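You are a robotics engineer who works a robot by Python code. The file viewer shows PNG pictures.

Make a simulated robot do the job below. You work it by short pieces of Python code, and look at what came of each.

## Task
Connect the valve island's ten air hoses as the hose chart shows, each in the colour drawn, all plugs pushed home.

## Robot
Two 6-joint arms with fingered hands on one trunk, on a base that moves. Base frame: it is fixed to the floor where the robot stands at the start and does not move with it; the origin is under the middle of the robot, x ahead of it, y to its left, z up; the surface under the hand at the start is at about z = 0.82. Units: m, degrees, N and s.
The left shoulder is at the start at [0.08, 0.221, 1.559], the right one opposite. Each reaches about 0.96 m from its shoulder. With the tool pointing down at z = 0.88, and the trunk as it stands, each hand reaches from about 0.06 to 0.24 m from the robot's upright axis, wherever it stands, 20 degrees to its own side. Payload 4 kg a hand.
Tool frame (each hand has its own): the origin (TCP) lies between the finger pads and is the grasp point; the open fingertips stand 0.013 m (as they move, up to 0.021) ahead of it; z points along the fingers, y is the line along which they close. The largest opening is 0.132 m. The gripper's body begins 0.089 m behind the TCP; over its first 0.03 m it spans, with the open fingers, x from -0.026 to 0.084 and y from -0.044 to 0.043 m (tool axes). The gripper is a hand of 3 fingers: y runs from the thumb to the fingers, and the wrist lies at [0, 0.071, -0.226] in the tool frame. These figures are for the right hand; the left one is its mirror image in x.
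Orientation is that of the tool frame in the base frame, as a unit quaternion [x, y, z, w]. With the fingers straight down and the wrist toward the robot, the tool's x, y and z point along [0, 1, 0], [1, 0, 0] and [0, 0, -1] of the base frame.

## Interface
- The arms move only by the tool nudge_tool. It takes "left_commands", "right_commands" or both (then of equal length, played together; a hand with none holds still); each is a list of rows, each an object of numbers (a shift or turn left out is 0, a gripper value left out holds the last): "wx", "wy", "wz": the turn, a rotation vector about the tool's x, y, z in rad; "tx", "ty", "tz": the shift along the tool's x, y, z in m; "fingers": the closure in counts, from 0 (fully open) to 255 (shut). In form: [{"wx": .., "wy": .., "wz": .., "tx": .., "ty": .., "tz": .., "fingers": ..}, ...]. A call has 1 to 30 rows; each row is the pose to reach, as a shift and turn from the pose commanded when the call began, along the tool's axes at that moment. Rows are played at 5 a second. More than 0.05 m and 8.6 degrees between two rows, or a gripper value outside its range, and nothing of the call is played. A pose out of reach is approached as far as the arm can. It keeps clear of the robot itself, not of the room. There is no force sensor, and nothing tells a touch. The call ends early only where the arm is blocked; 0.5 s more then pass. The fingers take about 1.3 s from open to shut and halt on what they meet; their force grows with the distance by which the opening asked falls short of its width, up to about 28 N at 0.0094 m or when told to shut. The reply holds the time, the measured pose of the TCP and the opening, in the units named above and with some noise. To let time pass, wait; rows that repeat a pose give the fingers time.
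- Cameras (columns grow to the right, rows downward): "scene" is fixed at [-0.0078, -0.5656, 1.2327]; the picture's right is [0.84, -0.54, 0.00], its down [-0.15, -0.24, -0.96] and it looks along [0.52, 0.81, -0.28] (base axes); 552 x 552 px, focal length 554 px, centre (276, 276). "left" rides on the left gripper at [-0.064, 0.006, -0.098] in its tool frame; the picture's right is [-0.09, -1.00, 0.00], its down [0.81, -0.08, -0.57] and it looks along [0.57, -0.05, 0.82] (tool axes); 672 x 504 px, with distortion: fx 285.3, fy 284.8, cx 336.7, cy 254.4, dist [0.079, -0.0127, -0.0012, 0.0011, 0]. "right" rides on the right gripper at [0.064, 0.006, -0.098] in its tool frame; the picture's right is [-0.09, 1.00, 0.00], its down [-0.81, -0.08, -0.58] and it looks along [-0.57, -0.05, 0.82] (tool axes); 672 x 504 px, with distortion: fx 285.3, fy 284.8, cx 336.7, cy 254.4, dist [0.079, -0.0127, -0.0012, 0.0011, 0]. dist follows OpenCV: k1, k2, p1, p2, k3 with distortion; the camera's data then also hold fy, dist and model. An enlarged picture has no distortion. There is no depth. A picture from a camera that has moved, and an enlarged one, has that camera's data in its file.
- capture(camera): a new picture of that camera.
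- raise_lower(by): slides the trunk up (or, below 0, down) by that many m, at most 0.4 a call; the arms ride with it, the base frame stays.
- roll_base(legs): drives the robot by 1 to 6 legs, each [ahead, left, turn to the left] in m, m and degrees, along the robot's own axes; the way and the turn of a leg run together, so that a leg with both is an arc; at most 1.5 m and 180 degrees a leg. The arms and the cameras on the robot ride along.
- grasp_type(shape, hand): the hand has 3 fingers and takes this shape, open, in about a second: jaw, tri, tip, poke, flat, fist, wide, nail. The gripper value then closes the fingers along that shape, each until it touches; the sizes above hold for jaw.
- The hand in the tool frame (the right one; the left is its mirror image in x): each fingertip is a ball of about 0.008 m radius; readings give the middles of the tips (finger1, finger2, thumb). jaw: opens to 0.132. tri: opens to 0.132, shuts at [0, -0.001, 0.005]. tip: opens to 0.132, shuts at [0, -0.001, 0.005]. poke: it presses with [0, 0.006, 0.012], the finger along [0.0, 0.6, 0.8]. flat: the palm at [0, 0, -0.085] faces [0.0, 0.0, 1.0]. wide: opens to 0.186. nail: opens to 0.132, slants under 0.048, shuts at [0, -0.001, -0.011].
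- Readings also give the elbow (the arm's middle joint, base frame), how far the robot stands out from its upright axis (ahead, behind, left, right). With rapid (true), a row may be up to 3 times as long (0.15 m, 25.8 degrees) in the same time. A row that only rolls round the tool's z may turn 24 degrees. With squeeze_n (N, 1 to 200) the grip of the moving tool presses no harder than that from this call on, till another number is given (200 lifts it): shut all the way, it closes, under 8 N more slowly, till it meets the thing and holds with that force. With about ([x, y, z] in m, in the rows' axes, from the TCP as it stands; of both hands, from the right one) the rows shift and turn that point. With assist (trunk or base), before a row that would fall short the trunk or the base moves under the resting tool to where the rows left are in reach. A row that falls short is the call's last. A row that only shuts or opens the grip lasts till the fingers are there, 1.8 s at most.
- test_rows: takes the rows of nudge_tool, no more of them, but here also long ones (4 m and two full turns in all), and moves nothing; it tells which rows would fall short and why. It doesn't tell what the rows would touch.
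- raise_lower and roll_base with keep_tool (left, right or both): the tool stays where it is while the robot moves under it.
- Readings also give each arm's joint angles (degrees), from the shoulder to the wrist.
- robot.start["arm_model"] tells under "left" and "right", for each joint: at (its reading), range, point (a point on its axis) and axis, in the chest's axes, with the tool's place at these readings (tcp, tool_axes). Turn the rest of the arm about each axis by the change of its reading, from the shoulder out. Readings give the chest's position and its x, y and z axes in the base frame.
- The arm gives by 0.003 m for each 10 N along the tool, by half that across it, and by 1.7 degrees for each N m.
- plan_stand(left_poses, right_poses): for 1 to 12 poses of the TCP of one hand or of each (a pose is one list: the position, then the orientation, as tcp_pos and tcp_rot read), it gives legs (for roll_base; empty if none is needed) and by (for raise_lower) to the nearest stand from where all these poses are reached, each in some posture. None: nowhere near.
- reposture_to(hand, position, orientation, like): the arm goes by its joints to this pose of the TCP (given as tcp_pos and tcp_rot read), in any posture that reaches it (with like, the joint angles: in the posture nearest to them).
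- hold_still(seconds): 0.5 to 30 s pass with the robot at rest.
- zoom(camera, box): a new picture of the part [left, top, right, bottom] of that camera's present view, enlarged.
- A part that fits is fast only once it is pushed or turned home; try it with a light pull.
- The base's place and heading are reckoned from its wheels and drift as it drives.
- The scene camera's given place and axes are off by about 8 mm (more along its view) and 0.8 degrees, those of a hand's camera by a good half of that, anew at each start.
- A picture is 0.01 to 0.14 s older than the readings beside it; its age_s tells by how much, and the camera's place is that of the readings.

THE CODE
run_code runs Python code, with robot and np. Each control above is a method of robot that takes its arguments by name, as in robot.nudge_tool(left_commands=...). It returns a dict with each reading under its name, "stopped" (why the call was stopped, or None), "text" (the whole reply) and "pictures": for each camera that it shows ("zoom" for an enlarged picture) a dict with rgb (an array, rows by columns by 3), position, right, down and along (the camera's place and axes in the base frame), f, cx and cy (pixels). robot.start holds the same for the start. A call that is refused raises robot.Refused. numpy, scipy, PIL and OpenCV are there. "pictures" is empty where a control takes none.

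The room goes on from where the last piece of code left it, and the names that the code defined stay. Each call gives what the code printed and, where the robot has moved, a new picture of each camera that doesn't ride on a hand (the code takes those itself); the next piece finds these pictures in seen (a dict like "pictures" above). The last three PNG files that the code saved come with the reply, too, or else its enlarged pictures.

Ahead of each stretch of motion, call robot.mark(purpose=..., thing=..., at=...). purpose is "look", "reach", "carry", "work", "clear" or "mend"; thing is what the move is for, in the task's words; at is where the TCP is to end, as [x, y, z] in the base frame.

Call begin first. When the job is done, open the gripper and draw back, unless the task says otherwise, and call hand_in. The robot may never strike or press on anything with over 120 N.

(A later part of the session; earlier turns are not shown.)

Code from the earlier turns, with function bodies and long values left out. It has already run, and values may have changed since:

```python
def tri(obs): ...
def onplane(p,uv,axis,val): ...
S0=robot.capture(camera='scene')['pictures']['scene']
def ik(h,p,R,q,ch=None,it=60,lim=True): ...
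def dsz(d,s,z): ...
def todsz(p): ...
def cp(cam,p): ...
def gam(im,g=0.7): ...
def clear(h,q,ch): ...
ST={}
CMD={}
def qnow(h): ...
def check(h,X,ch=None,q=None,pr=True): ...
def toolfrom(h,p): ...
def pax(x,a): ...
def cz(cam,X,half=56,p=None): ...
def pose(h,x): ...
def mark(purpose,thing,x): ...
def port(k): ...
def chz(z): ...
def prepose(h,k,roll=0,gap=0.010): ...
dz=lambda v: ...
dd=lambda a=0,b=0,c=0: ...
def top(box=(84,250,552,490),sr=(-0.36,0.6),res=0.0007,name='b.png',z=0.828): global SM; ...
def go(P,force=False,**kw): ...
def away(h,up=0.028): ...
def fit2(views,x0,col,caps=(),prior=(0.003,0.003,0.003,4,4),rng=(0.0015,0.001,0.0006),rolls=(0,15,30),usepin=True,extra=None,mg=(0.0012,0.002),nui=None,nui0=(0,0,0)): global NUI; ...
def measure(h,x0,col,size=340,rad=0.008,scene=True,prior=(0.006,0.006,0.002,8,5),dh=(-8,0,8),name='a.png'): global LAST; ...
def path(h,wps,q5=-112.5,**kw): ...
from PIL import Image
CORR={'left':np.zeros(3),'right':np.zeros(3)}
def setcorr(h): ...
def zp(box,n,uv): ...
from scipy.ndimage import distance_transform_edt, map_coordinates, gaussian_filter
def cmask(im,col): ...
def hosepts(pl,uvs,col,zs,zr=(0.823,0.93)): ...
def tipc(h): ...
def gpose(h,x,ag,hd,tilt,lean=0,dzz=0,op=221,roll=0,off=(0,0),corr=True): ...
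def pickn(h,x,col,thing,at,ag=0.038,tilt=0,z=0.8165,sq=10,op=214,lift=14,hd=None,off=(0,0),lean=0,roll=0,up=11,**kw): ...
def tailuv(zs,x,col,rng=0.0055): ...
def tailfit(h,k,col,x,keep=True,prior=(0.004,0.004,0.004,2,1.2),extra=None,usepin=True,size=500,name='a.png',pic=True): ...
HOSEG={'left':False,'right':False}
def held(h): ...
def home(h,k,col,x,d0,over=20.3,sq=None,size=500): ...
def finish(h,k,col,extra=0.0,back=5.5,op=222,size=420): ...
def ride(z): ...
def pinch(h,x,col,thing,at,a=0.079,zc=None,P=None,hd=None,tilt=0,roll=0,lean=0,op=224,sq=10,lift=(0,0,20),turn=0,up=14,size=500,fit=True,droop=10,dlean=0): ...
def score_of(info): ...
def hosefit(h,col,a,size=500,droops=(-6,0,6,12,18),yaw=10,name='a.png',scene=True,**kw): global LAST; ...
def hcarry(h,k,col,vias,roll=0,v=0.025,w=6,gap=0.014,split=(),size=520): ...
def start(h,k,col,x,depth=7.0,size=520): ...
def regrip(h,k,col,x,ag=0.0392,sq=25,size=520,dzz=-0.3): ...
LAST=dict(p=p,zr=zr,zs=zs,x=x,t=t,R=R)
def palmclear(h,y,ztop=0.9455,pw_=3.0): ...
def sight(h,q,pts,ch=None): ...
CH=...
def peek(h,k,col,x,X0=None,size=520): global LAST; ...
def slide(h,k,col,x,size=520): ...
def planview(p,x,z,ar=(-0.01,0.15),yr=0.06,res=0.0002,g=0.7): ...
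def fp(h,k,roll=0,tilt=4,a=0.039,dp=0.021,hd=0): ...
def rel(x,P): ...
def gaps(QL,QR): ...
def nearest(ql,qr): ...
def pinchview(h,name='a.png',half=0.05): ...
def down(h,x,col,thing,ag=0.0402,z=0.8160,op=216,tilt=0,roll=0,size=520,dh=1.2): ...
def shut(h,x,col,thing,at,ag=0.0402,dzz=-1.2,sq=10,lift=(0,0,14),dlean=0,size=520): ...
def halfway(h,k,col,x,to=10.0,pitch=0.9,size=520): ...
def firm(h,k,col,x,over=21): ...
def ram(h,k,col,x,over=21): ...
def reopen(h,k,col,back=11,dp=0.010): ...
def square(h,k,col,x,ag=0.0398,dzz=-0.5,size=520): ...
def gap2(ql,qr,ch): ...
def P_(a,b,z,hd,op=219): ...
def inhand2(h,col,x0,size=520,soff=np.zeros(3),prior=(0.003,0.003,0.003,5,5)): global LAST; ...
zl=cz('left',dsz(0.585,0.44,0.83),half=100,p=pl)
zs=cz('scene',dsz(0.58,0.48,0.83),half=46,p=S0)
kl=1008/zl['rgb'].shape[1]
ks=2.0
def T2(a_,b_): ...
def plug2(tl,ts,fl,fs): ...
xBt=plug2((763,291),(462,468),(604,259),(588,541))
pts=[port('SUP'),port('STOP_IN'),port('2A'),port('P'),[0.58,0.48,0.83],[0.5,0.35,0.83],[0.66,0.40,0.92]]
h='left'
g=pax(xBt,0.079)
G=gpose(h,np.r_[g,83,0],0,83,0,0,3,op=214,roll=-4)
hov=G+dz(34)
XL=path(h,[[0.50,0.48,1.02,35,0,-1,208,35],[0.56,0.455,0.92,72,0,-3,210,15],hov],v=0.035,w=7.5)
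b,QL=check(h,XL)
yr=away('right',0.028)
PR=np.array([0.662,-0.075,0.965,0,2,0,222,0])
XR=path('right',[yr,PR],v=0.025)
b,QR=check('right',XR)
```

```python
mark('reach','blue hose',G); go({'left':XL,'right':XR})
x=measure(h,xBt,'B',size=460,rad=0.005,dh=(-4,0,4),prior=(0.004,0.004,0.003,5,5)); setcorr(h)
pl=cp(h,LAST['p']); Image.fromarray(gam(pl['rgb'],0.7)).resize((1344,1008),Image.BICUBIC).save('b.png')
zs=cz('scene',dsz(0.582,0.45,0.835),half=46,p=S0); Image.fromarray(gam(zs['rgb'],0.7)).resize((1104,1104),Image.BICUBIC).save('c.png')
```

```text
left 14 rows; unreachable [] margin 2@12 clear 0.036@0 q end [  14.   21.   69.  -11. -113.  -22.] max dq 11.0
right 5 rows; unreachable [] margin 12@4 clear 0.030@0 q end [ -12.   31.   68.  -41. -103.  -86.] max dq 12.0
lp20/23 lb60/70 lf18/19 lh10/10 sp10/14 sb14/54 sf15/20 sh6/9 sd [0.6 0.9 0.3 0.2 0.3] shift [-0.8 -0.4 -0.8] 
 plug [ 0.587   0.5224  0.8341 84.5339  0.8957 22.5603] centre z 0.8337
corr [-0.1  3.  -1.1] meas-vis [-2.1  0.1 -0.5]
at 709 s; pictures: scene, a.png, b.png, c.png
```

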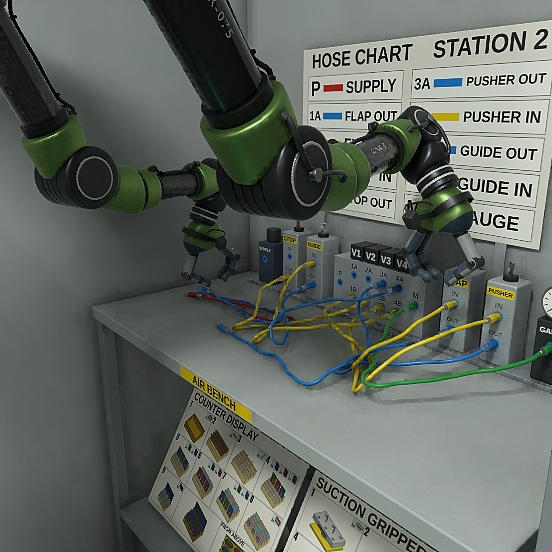

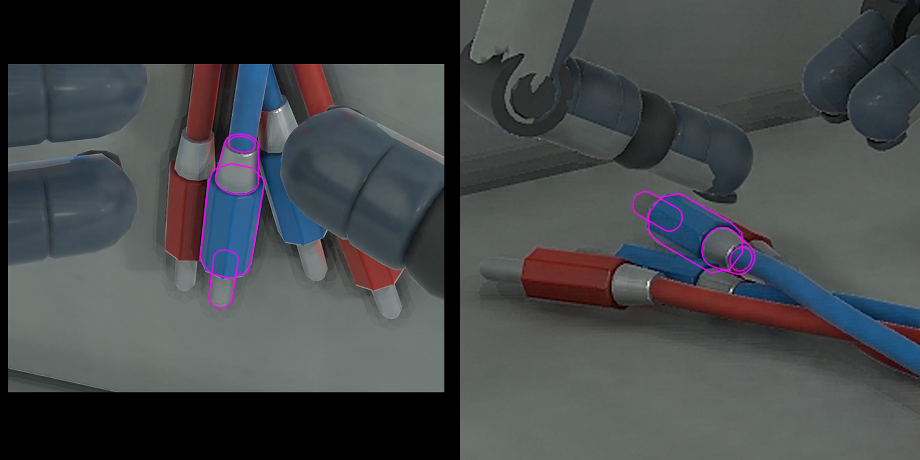

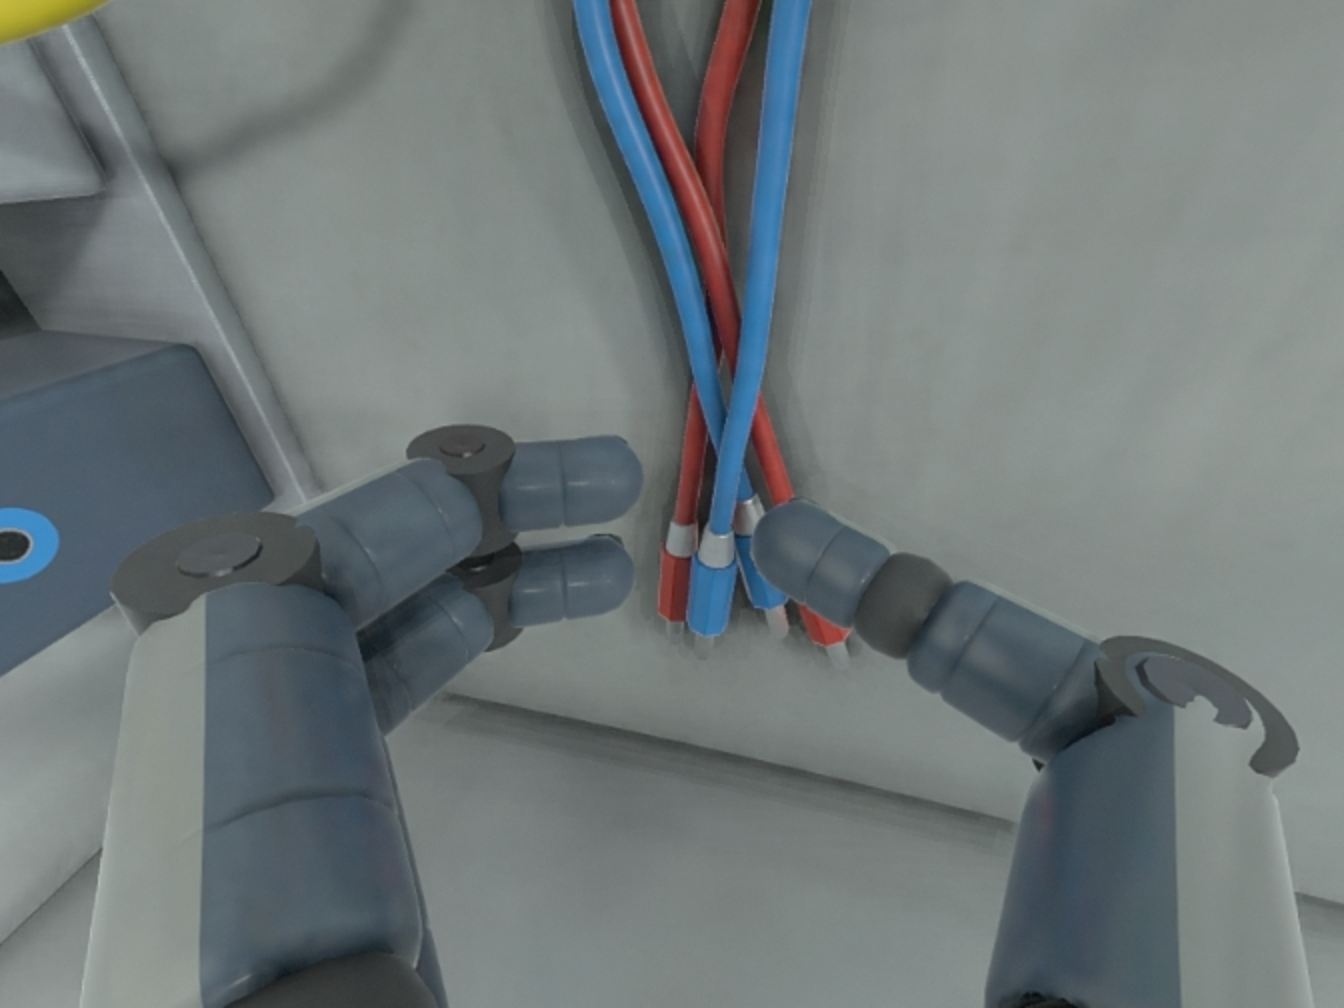

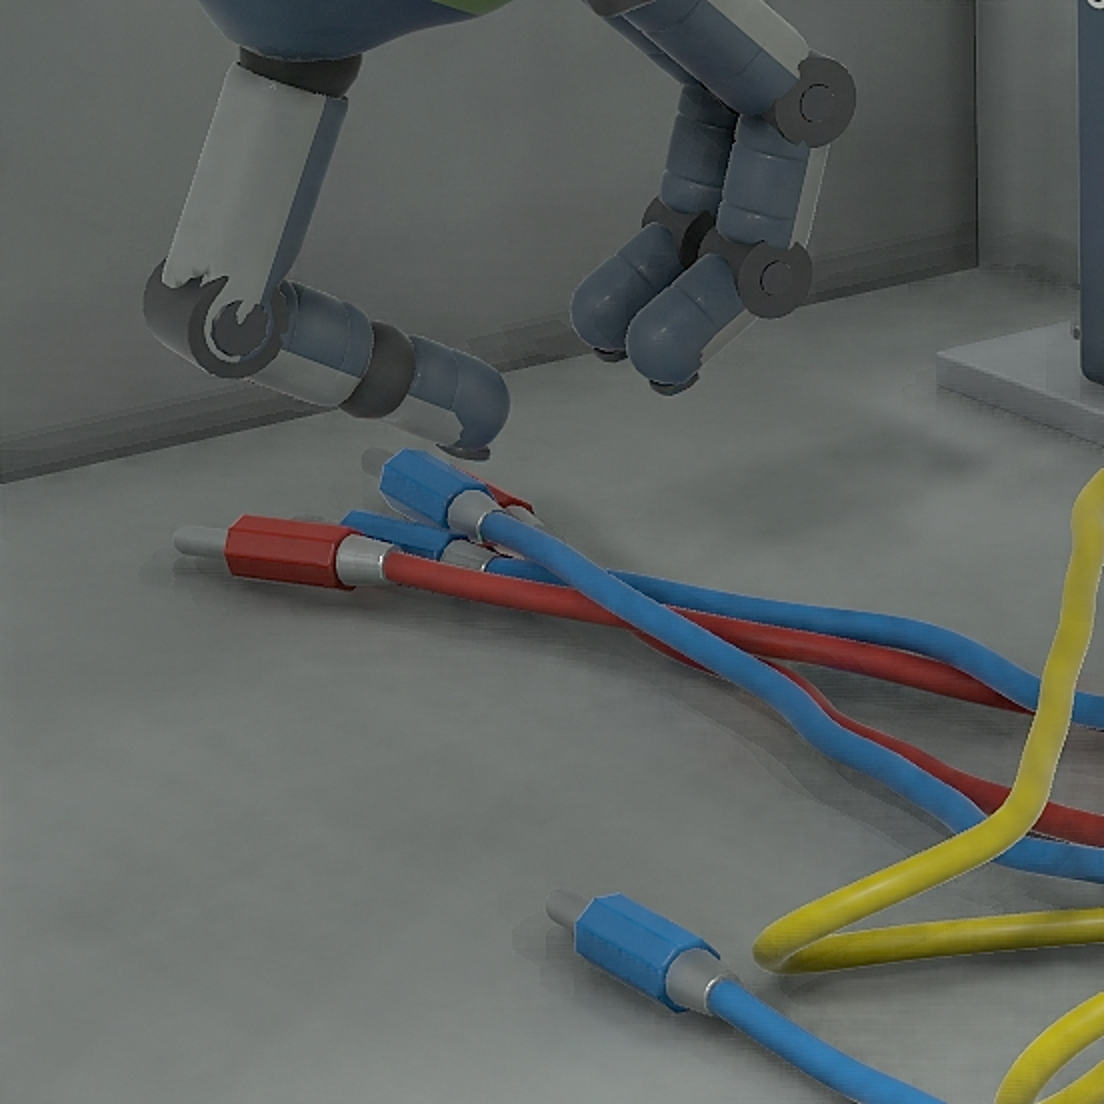

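```python
pl2=dict(pl); pl2['position']=pl['position']+NUI
for nm,uv,c_ in (('Bt',[(362,255),(366,225),(371,200),(377,170),(381,140),(386,100),(391,50)],'B'),('Rf',[(390,245),(383,215),(365,160),(355,125)],'R'),('Bl',[(352,185),(342,145),(330,105)],'B')):
    print(nm); o=hosepts(pl2,uv,c_,zs,zr=(0.823,0.85))
    for oo in o:
        for P in oo: print('     rel',rel(x,P))
```

```text
Bt
(np.int64(361), np.int64(255)) [([0.5829, 0.47, 0.826], 'dia 6.5'), ([0.5814, 0.4641, 0.8345], 'dia 6.1')]
(np.int64(364), np.int64(220)) [([0.5805, 0.444, 0.833], 'dia 9.0')]
(np.int64(371), np.int64(200)) [([0.5773, 0.4326, 0.8345], 'dia 5.9')]
(np.int64(377), np.int64(167)) [([0.5752, 0.4169, 0.836], 'dia 6.4')]
(np.int64(380), np.int64(140)) [([0.5749, 0.4068, 0.8335], 'dia 6.4'), ([0.5742, 0.4055, 0.8395], 'dia 6.1')]
(np.int64(384), np.int64(99)) [([0.5745, 0.3926, 0.8325], 'dia 6.6'), ([0.5733, 0.3915, 0.842], 'dia 6.1')]
(np.int64(390), np.int64(50)) [([0.5736, 0.3783, 0.832], 'dia 6.2'), ([0.5722, 0.3783, 0.8445], 'dia 5.5')]
     rel [ 52.6  -0.9 826. ]
     rel [ 58.6   0.1 834.5]
     rel [ 78.7  -1.  833. ]
     rel [ 90.3   1.1 834.5]
     rel [106.1   1.7 836. ]
     rel [116.2   1.1 833.5]
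     rel [117.7   1.7 839.5]
     rel [130.4   0.1 832.5]
     rel [131.6   1.2 842. ]
     rel [144.8  -0.3 832. ]
     rel [144.9   1.1 844.5]
Rf
(np.int64(390), np.int64(245)) [([0.5672, 0.4597, 0.8285], 'dia 5.8')]
(np.int64(381), np.int64(217)) [([0.5728, 0.4439, 0.8285], 'dia 5.5')]
(np.int64(363), np.int64(160)) []
(np.int64(356), np.int64(125)) [([0.5853, 0.4018, 0.8315], 'dia 6.4')]
     rel [ 64.4  13.7 828.5]
     rel [ 79.5   6.6 828.5]
     rel [120.2  -9.8 831.5]
Bl
(np.int64(352), np.int64(185)) [([0.5879, 0.429, 0.827], 'dia 6.5'), ([0.5873, 0.4278, 0.83], 'dia 6.3')]
(np.int64(343), np.int64(145)) [([0.5907, 0.4094, 0.8325], 'dia 6.7')]
(np.int64(330), np.int64(104)) [([0.5955, 0.3941, 0.8335], 'dia 6.6')]
     rel [ 93.   -9.8 827. ]
     rel [ 94.2  -9.2 830. ]
     rel [112.1 -14.4 832.5]
     rel [126.9 -20.7 833.5]
at 709 s; pictures: none, as the robot has not moved
```

```python
g=pax(x,0.080); x=pinch(h,x,'B','blue hose',prepose(h,'2A',25),P=g,zc=0.8388,hd=84.5,roll=-4,op=226,lift=(-6,2,24),dlean=8,size=500,droop=10)
p=robot.capture(camera=h)['pictures'][h]; Image.fromarray(gam(p['rgb'],0.7)).save('b.png')
```

```text
left 5 rows; unreachable [] margin 2@0 clear 0.087@3 q end [  13.   32.   44.  -11. -111.  -19.] max dq 9.0
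pressed [-0.6 -2.8 -0.3] [[-0.0123, 0.0092, -0.0088], [0.0115, 0.0082, -0.0092], [0.0004, -0.0118, -0.0102]]
left 4 rows; unreachable [] margin 1@3 clear 0.093@0 q end [  14.   22.   65.  -10. -114.  -21.] max dq 9.0
[[-0.0122, 0.0088, -0.0104], [0.0115, 0.0067, -0.0102], [0.0009, -0.0096, -0.0105]]
lp8/17 lb58/73 lf24/25 lh10/12 sp3/6 sd [0.2 0.6 0.3 0.3 0.5] [  0.5568   0.521    0.8523 102.6257  -4.7445   9.2612]
in hand: tip [ 74.4 -24.6  -6.1] dir [ 0.946 -0.322  0.03 ]
at 713 s; pictures: scene, a.png, b.png
```

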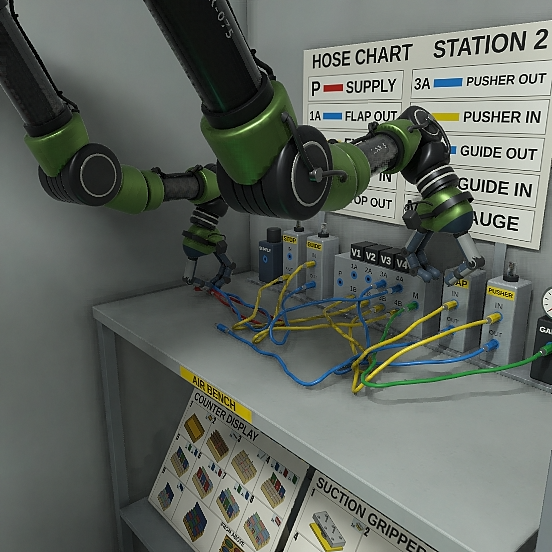

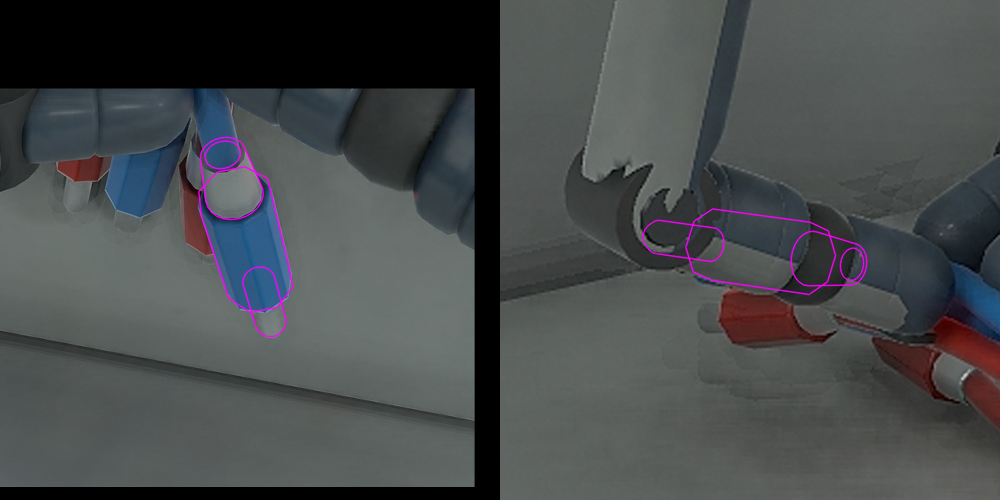

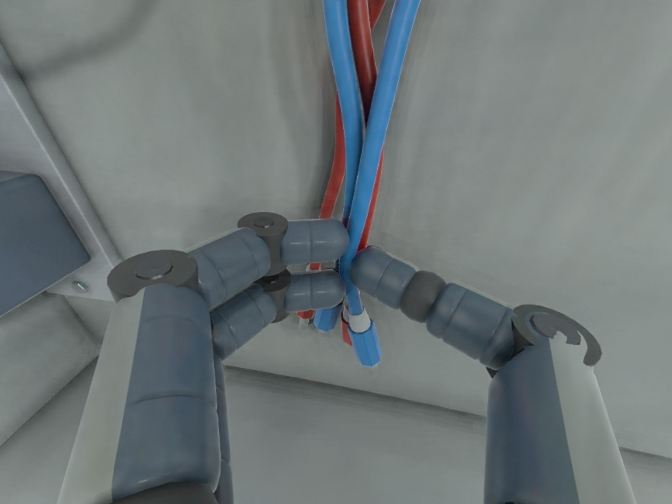

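```python
pinchview(h,'a.png',half=0.05)
zs=cz('scene',dsz(0.58,0.43,0.845),half=46,p=S0); Image.fromarray(gam(zs['rgb'],0.7)).resize((1104,1104),Image.BICUBIC).save('c.png')
```

```text
at 713 s; pictures: a.png, b.png, c.png
```

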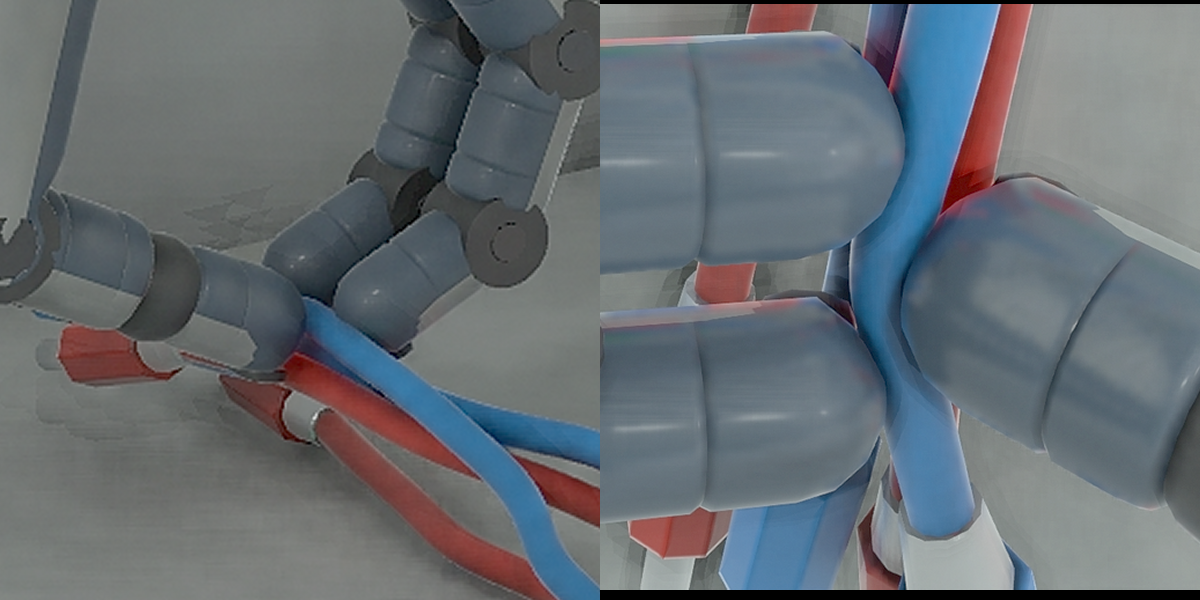

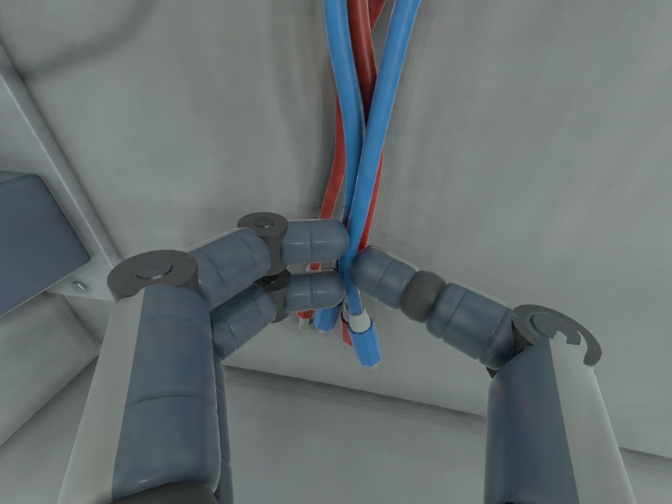

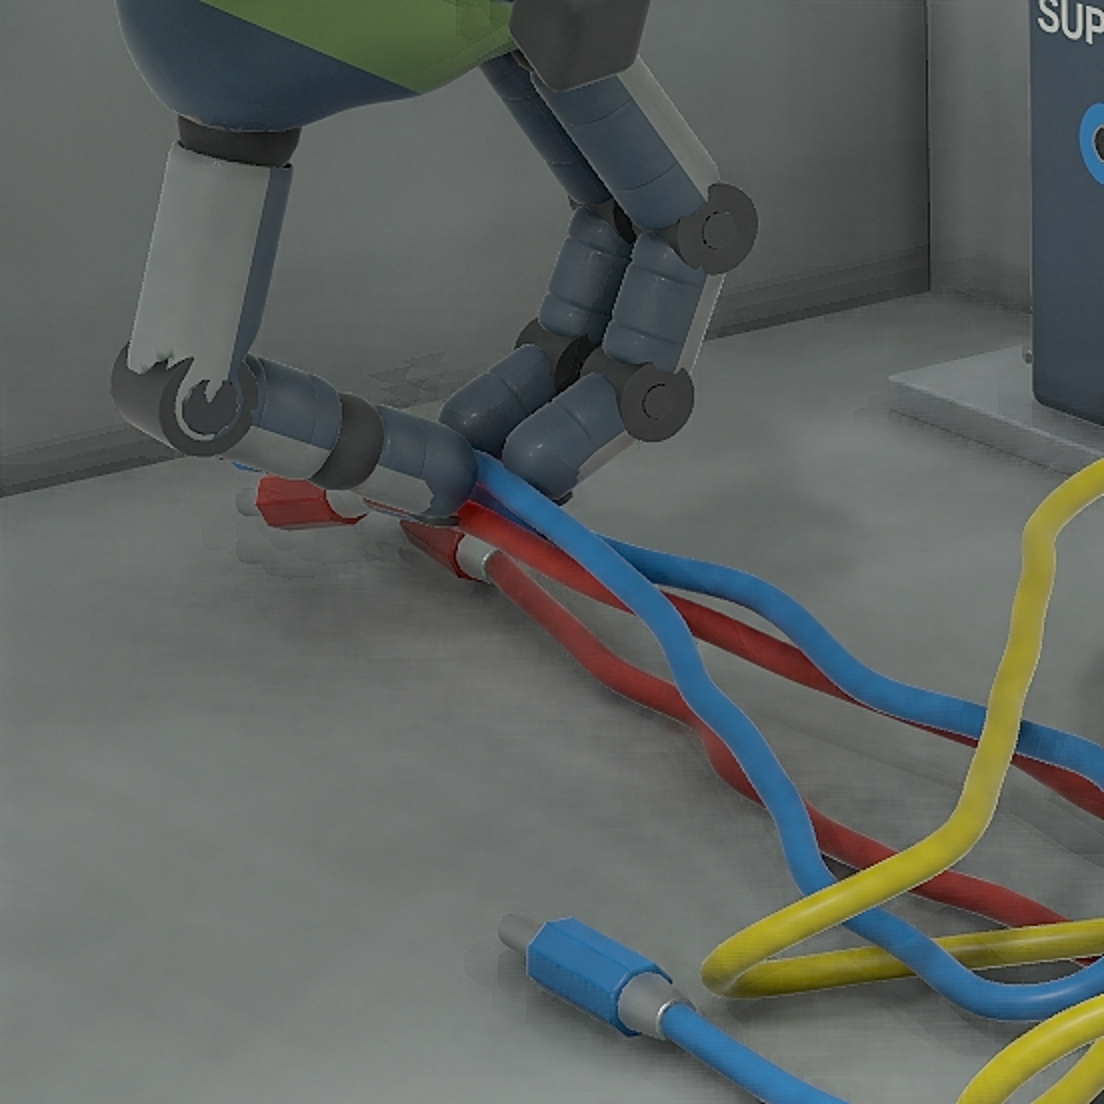

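```python
c=CMD[h].copy(); B=c+dd(4,-2,-23.5); B[7]=0; X=path(h,[B],v=0.012,w=5,auto=False); o=B+dz(1.0); o[6]=224; o2=o+dz(4); o2[7]=1
mark('mend','blue hose',B); go({h:np.vstack([X,o,o2])}); HOSEG[h]=False; print(ST[h+'_fingertips'])
pinchview(h,'a.png',half=0.05)
zs=cz('scene',dsz(0.58,0.45,0.835),half=46,p=S0); Image.fromarray(gam(zs['rgb'],0.7)).resize((1104,1104),Image.BICUBIC).save('c.png')
```

```text
left 4 rows; unreachable [] margin 2@0 clear 0.089@1 q end [  13.   30.   49.  -11. -112.  -19.] max dq 11.0
[[-0.011, 0.0151, -0.0101], [0.0113, 0.0157, -0.0113], [0.0001, -0.0165, -0.0125]]
at 715 s; pictures: scene, a.png, b.png, c.png
```

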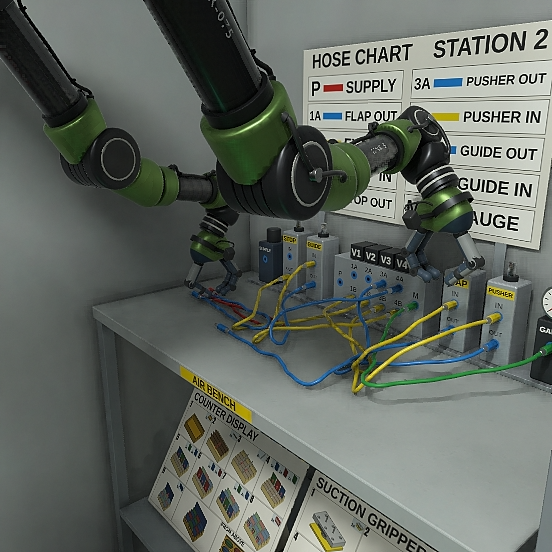

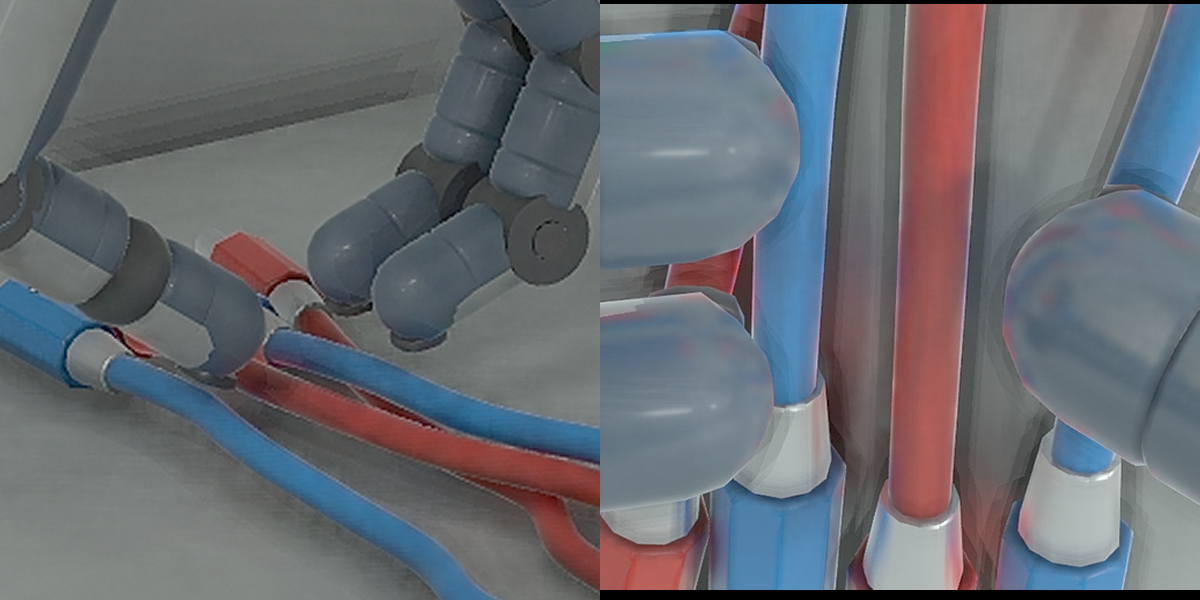

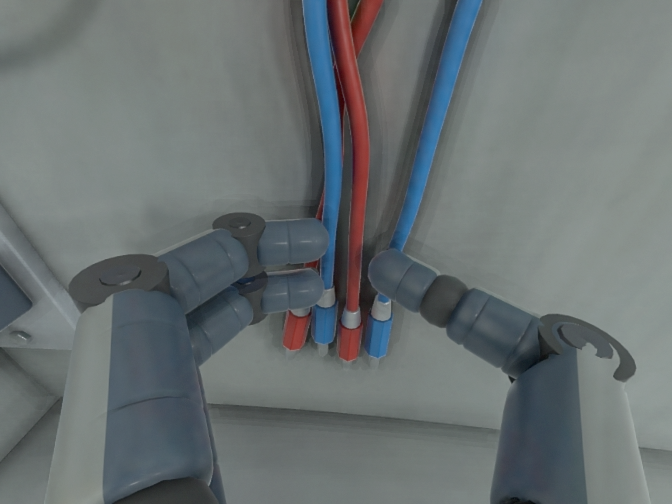

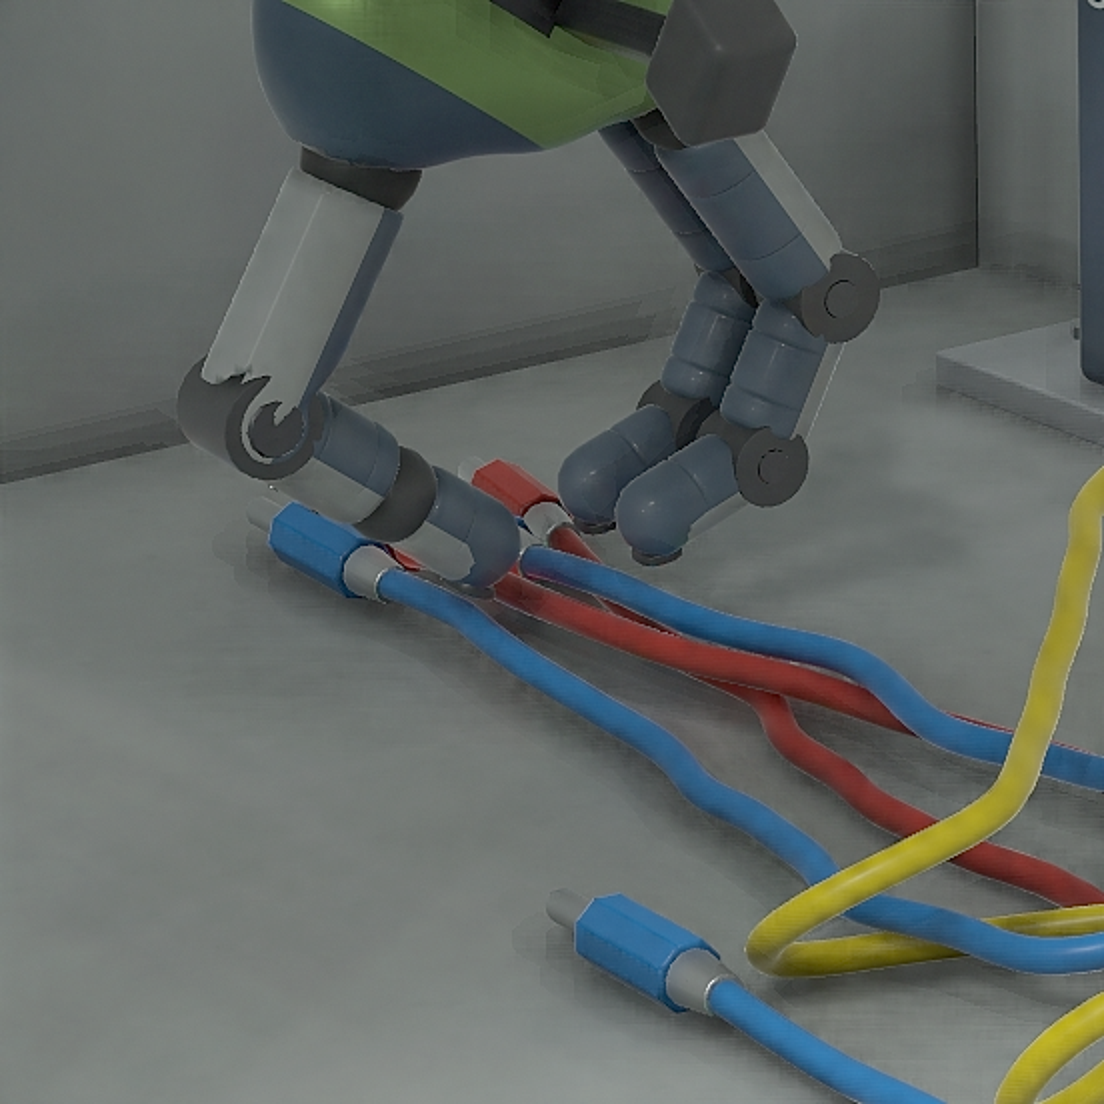

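```python
p=robot.capture(camera=h)['pictures'][h]; pl=cp(h,p); t,R=toolfrom(h,p); print('tool-cmd',(todsz(t-pose(h,CMD[h])[0])*1000).round(1),CMD[h].round(4))
def line(pl,uvs,col,z):
    Dl=gaussian_filter(distance_transform_edt(cmask(pl['rgb'],col)),0.7); out=[]
    for u,v in uvs:
        j=Dl[v,u-6:u+7].argmax(); out.append(todsz(onplane(pl,(u-6+j+0.5,v+0.5),2,z)))
    return np.array(out)
Bt=line(pl,[(399,245),(408,220),(420,180),(432,140),(444,100),(455,55),(468,10)],'B',0.8252); print('Bt\n',Bt.round(4))
Rf=line(pl,[(352,305),(355,270),(357,235),(360,195),(361,155),(358,115),(350,75),(340,20)],'R',0.828); print('Rf\n',Rf.round(4))
Bl=line(pl,[(328,280),(332,215),(333,175),(330,130),(324,90),(316,30)],'B',0.830); print('Bl\n',Bl.round(4))
for nm,u1,u2 in (('Bt',(375,365),(383,298)),('Rf',(347,368),(352,311)),('Bl',(322,353),(327,290)),('Rr',(290,357),(301,308))):
    T=todsz(onplane(pl,u1,2,0.827)); F=todsz(onplane(pl,u2,2,0.827)); v=T-F; print(nm,T.round(4),F.round(4),'hd %.0f'%np.degrees(np.arctan2(v[1],v[0])))
o=hosepts(pl,[(360,195),(361,155),(358,115),(350,75)],'R',zs,zr=(0.823,0.845)); o=hosepts(pl,[(333,175),(330,130),(324,90)],'B',zs,zr=(0.823,0.845))
```

```text
tool-cmd [-0.9 -3.1  0.4] [  0.5793   0.4456   0.8314  84.5      0.      -4.     224.       1.    ]
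Bt
 [[0.5559 0.4426 0.8252]
 [0.5538 0.4304 0.8252]
 [0.5519 0.4138 0.8252]
 [0.5507 0.4    0.8252]
 [0.5497 0.3884 0.8252]
 [0.5489 0.3773 0.8252]
 [0.5475 0.368  0.8252]]
Rf
 [[0.574  0.4772 0.828 ]
 [0.5738 0.4552 0.828 ]
 [0.5736 0.4367 0.828 ]
 [0.5732 0.4191 0.828 ]
 [0.5733 0.4044 0.828 ]
 [0.5753 0.3921 0.828 ]
 [0.5788 0.3816 0.828 ]
 [0.581  0.3695 0.828 ]]
Bl
 [[0.5864 0.4603 0.83  ]
 [0.5838 0.4269 0.83  ]
 [0.5829 0.411  0.83  ]
 [0.5835 0.3962 0.83  ]
 [0.5849 0.3852 0.83  ]
 [0.5871 0.3716 0.83  ]]
Bt [0.5594 0.525  0.827 ] [0.5595 0.4719 0.827 ] hd 90
Rf [0.5757 0.53   0.827 ] [0.5741 0.4821 0.827 ] hd 88
Bl [0.5904 0.5176 0.827 ] [0.5867 0.4688 0.827 ] hd 86
Rr [0.6097 0.5233 0.827 ] [0.6003 0.4821 0.827 ] hd 77
(np.int64(359), np.int64(195)) [([0.5734, 0.4182, 0.8295], 'dia 5.7')]
(np.int64(361), np.int64(155)) [([0.5735, 0.4039, 0.829], 'dia 6.0')]
(np.int64(357), np.int64(114)) [([0.5754, 0.3915, 0.829], 'dia 5.6')]
(np.int64(348), np.int64(80)) [([0.5786, 0.3827, 0.828], 'dia 7.0')]
(np.int64(333), np.int64(175)) [([0.583, 0.4103, 0.8315], 'dia 6.8')]
(np.int64(330), np.int64(130)) [([0.5837, 0.3955, 0.8325], 'dia 6.2')]
(np.int64(326), np.int64(90)) [([0.5847, 0.3847, 0.8335], 'dia 6.2')]
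at 715 s; pictures: none, as the robot has not moved
```

```python
def thumbpose(h,P,hd,roll,op,tilt=0):
    y=np.array([0,0,0,hd,tilt,roll,op,0.]); R=pose(h,y)[1]; ty=-0.0165-(224-op)*0.00027
    y[:3]=np.array(P)-todsz(R@[0,ty,-0.0125])+CORR[h]; return y
CORR[h]=np.array([0.0005,0.003,-0.0005])
W=[thumbpose(h,*a_) for a_ in [((0.5625,0.415,0.8425),86,-10,205),((0.5628,0.402,0.839),86,-10,200),((0.563,0.401,0.830),86,-10,200),((0.573,0.406,0.830),85,-11,200),((0.589,0.432,0.830),82,-13,200),((0.604,0.456,0.830),78,-15,200),((0.600,0.455,0.838),78,-15,200)]]
X=path(h,W,v=0.011,w=5,auto=False); b,Q=check(h,X); print(np.c_[X[:,[0,1,2,3,5,6]],Q[:,[2,4]]].round(3))
```

```text
left 14 rows; unreachable [] margin 3@0 clear 0.080@11 q end [  14.   32.   47.  -11. -101.  -26.] max dq 4.0
[[   0.581    0.441    0.832   84.867   -5.47   220.439   50.976 -112.102]
 [   0.583    0.431    0.833   85.554   -8.218  213.272   54.691 -111.868]
 [   0.586    0.421    0.833   85.952   -9.807  207.265   56.666 -111.644]
 [   0.587    0.411    0.833   86.     -10.     202.572   56.866 -111.666]
 [   0.588    0.403    0.828   86.     -10.     200.      55.667 -110.78 ]
 [   0.592    0.404    0.821   85.672  -10.347  200.      53.108 -108.771]
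 [   0.601    0.409    0.822   84.658  -11.276  200.      51.219 -107.059]
 [   0.607    0.418    0.822   83.647  -11.997  200.      49.722 -105.607]
 [   0.612    0.427    0.822   82.618  -12.635  200.      48.3   -104.217]
 [   0.617    0.436    0.823   81.34   -13.362  200.      46.668 -102.605]
 [   0.623    0.444    0.823   79.791  -14.141  200.      44.836 -100.783]
 [   0.629    0.453    0.823   78.141  -14.934  200.      42.896  -98.881]
 [   0.627    0.453    0.829   78.     -15.     200.      45.753 -100.516]
 [   0.625    0.453    0.831   78.     -15.     200.      47.308 -101.42 ]]
at 715 s; pictures: none, as the robot has not moved
```

```python
X=np.array([thumbpose(h,*a_) for a_ in [((0.5625,0.430,0.8425),85,-7,212),((0.5628,0.409,0.8405),86,-10,200),((0.5628,0.402,0.834),86,-10,200),((0.563,0.401,0.8298),86,-10,200),((0.570,0.404,0.8298),85.5,-10.5,200),((0.578,0.414,0.8298),84,-11.5,200),((0.587,0.428,0.8298),82,-13,200),((0.596,0.443,0.8298),80,-14,200),((0.604,0.456,0.8298),78,-15,200),((0.600,0.455,0.836),78,-15,200),((0.592,0.452,0.848),79,-14,205)]])
mark('mend','blue hose',X[-3]); go({h:X}); print(ST[h+'_fingertips'])
p=robot.capture(camera=h)['pictures'][h]; pl=cp(h,p); Image.fromarray(gam(p['rgb'],0.7)).save('b.png')
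zs=cz('scene',dsz(0.59,0.45,0.835),half=46,p=S0); Image.fromarray(gam(zs['rgb'],0.7)).resize((1104,1104),Image.BICUBIC).save('c.png')
```

```text
left 11 rows; unreachable [] margin 3@0 clear 0.080@8 q end [  14.   30.   52.  -11. -105.  -25.] max dq 6.0
[[-0.0121, 0.021, -0.0112], [0.0125, 0.02, -0.0107], [0.0, -0.0207, -0.0117]]
at 718 s; pictures: scene, b.png, c.png
```

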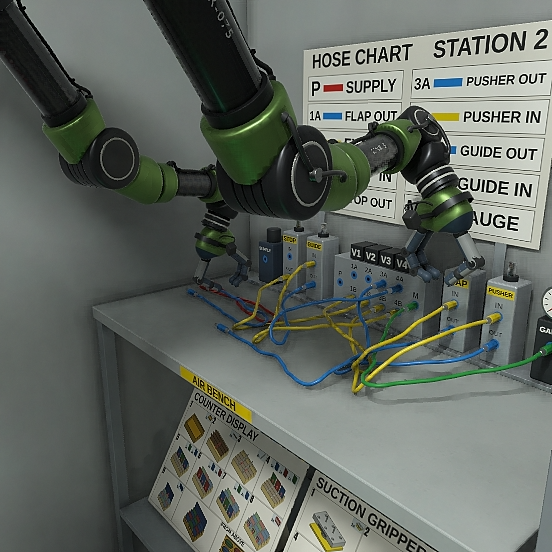

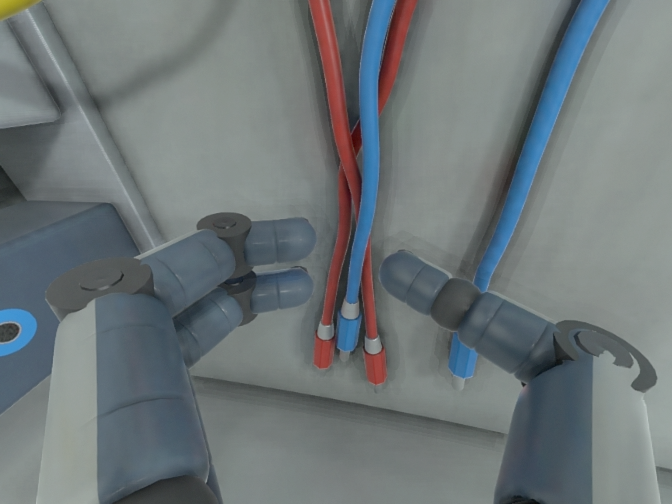

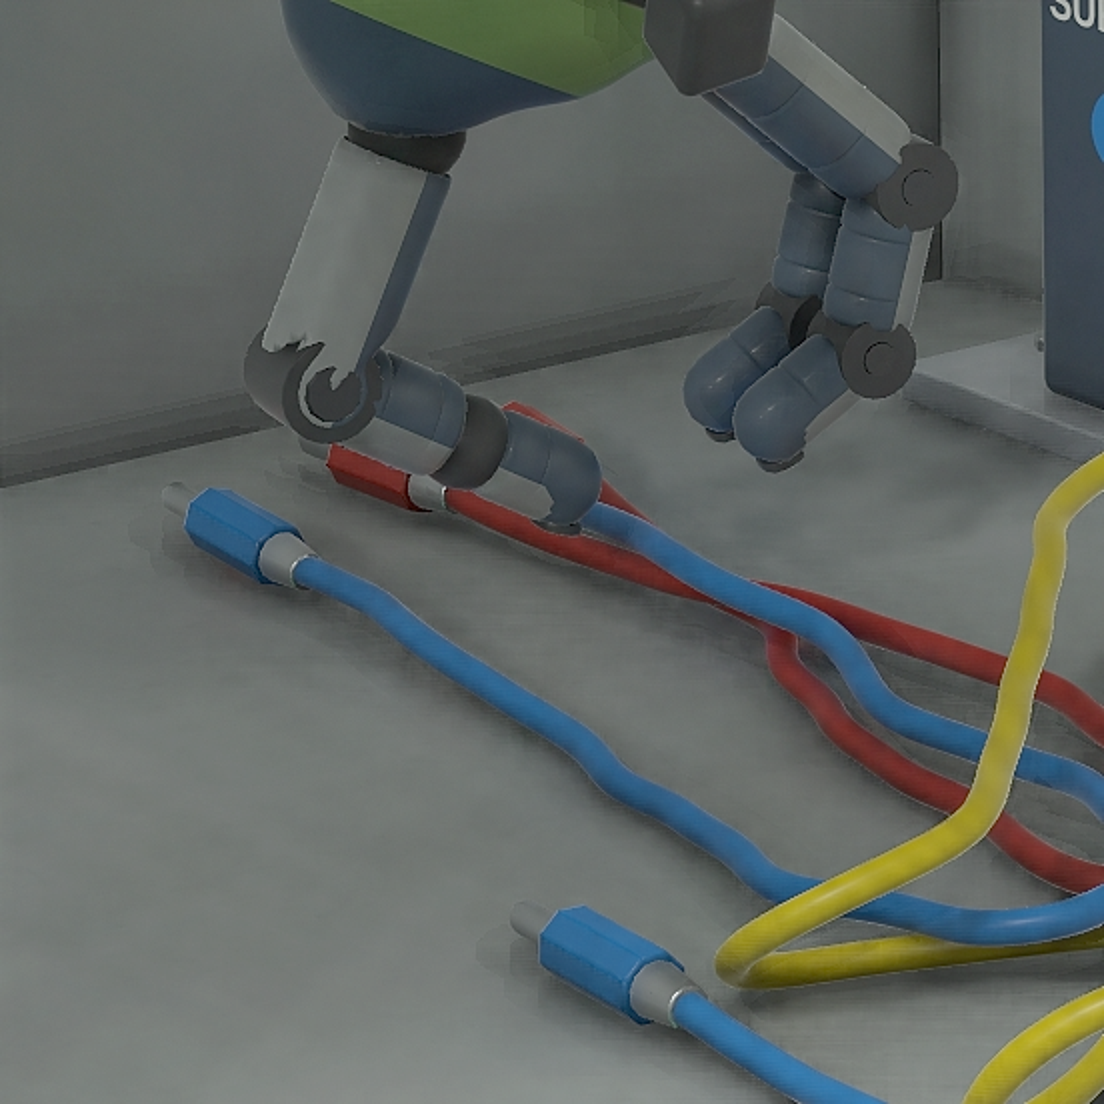

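```python
x=measure(h,[0.556,0.526,0.827,90,0.5],'B',size=460,rad=0.01,dh=(-5,0,5)); setcorr(h)
pl=cp(h,LAST['p']); pl['position']=pl['position']+NUI
Bt=line(pl,[(483,275),(497,250),(508,225),(520,190),(535,140),(555,90)],'B',0.8255); print('Bt'); [print(P.round(4),rel(x,P)) for P in Bt]
Rf=line(pl,[(371,325),(368,290),(366,255)],'R',0.827); print('Rf'); [print(P.round(4),rel(x,P)) for P in Rf]
Bl=line(pl,[(354,280),(360,245),(368,200),(371,160),(369,100)],'B',0.832); print('Bl'); [print(P.round(4),rel(x,P)) for P in Bl]
for nm,u1,u2 in (('Rf',(377,394),(373,340)),('Bl',(344,364),(351,303)),('Rr',(322,377),(327,326))):
    T=todsz(onplane(pl,u1,2,0.827)); F=todsz(onplane(pl,u2,2,0.827)); v=T-F; print(nm,T.round(4),F.round(4),'hd %.0f'%np.degrees(np.arctan2(v[1],v[0])))
for hd_,roll in ((90,0),(88,-3),(84,-3),(84,-5),(80,-3)):
    G=gpose(h,np.r_[pax(x,0.079)[:2],0.828,hd_,0],0,hd_,0,0,0,op=224,roll=roll); q,e=ik(h,*pose(h,G),qnow(h),lim=False); G2=gpose(h,x,0.040,hd_,0,0,0,op=224,roll=roll); G2[2]=0.816; q2,e2=ik(h,*pose(h,G2),qnow(h),lim=False); print(hd_,roll,G[:3].round(3),q.round(0),'| plug grip',q2.round(0))
```

```text
lp15/27 lb28/55 sp14/17 sb21/57 sf15/20 sh4/9 sd [0.6 1.  0.4 0.3 0.3] shift [ 0.5 -0.3 -0.1] 
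 plug [ 0.5611  0.5423  0.8297 89.5497  3.52   31.1905] centre z 0.8279
corr [-0.1  1.3 -1.1] meas-vis [-0.2 -0.2 -0.4]
Bt
[0.5583 0.4687 0.8255] [ 73.7   2.2 825.5]
[0.556  0.4555 0.8255] [ 86.9   4.4 825.5]
[0.5544 0.4439 0.8255] [ 98.5   5.9 825.5]
[0.5532 0.4298 0.8255] [112.6   7.  825.5]
[0.5524 0.413  0.8255] [129.4   7.7 825.5]
[0.5513 0.3992 0.8255] [143.2   8.6 825.5]
Rf
[0.6085 0.5066 0.827 ] [ 35.4 -47.7 827. ]
[0.6098 0.4816 0.827 ] [ 60.4 -49.1 827. ]
[0.6085 0.46   0.827 ] [ 81.9 -48.  827. ]
Bl
[0.6155 0.4717 0.832 ] [ 70.2 -55.  832. ]
[0.6119 0.4517 0.832 ] [ 90.2 -51.6 832. ]
[0.6068 0.4304 0.832 ] [111.6 -46.6 832. ]
[0.6052 0.4149 0.832 ] [127.1 -45.1 832. ]
[0.6061 0.3957 0.832 ] [146.2 -46.2 832. ]
Rf [0.607  0.5699 0.827 ] [0.608  0.5182 0.827 ] hd 91
Bl [0.6273 0.544  0.827 ] [0.6191 0.4912 0.827 ] hd 81
Rr [0.6443 0.5614 0.827 ] [0.6349 0.5111 0.827 ] hd 79
90 0 [0.562 0.465 0.815] [  15.   35.   37.  -10. -110.  -15.] | plug grip [  19.   39.   29.  -13. -106.  -18.]
88 -3 [0.562 0.465 0.815] [  15.   31.   44.  -11. -110.  -18.] | plug grip [  19.   34.   39.  -13. -108.  -21.]
84 -3 [0.562 0.465 0.815] [  15.   31.   45.  -13. -110.  -22.] | plug grip [  19.   34.   40.  -15. -107.  -25.]
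84 -5 [0.563 0.465 0.815] [  15.   29.   48.  -13. -110.  -22.] | plug grip [  19.   31.   44.  -15. -107.  -25.]
80 -3 [0.562 0.465 0.815] [  14.   30.   46.  -15. -109.  -25.] | plug grip [  18.   33.   41.  -17. -106.  -28.]
at 718 s; pictures: a.png
```

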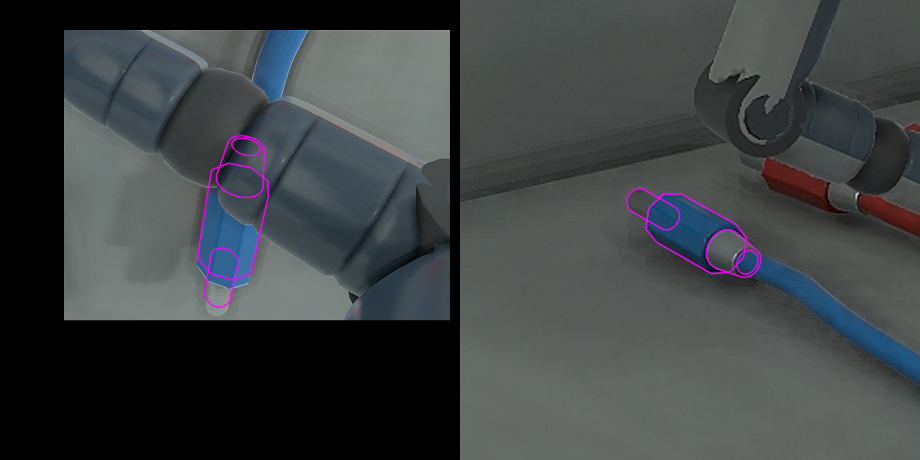

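```python
top(box=(150,240,380,400),sr=(0.05,0.6),res=0.0005,name='b.png')
z2=cp('scene',robot.zoom(camera='scene',box=[215,255,335,375])['pictures']['zoom']); Image.fromarray(gam(z2['rgb'],0.7)).resize((1000,1000),Image.BICUBIC).save('c.png')
```

```text
at 718 s; pictures: b.png, c.png
```

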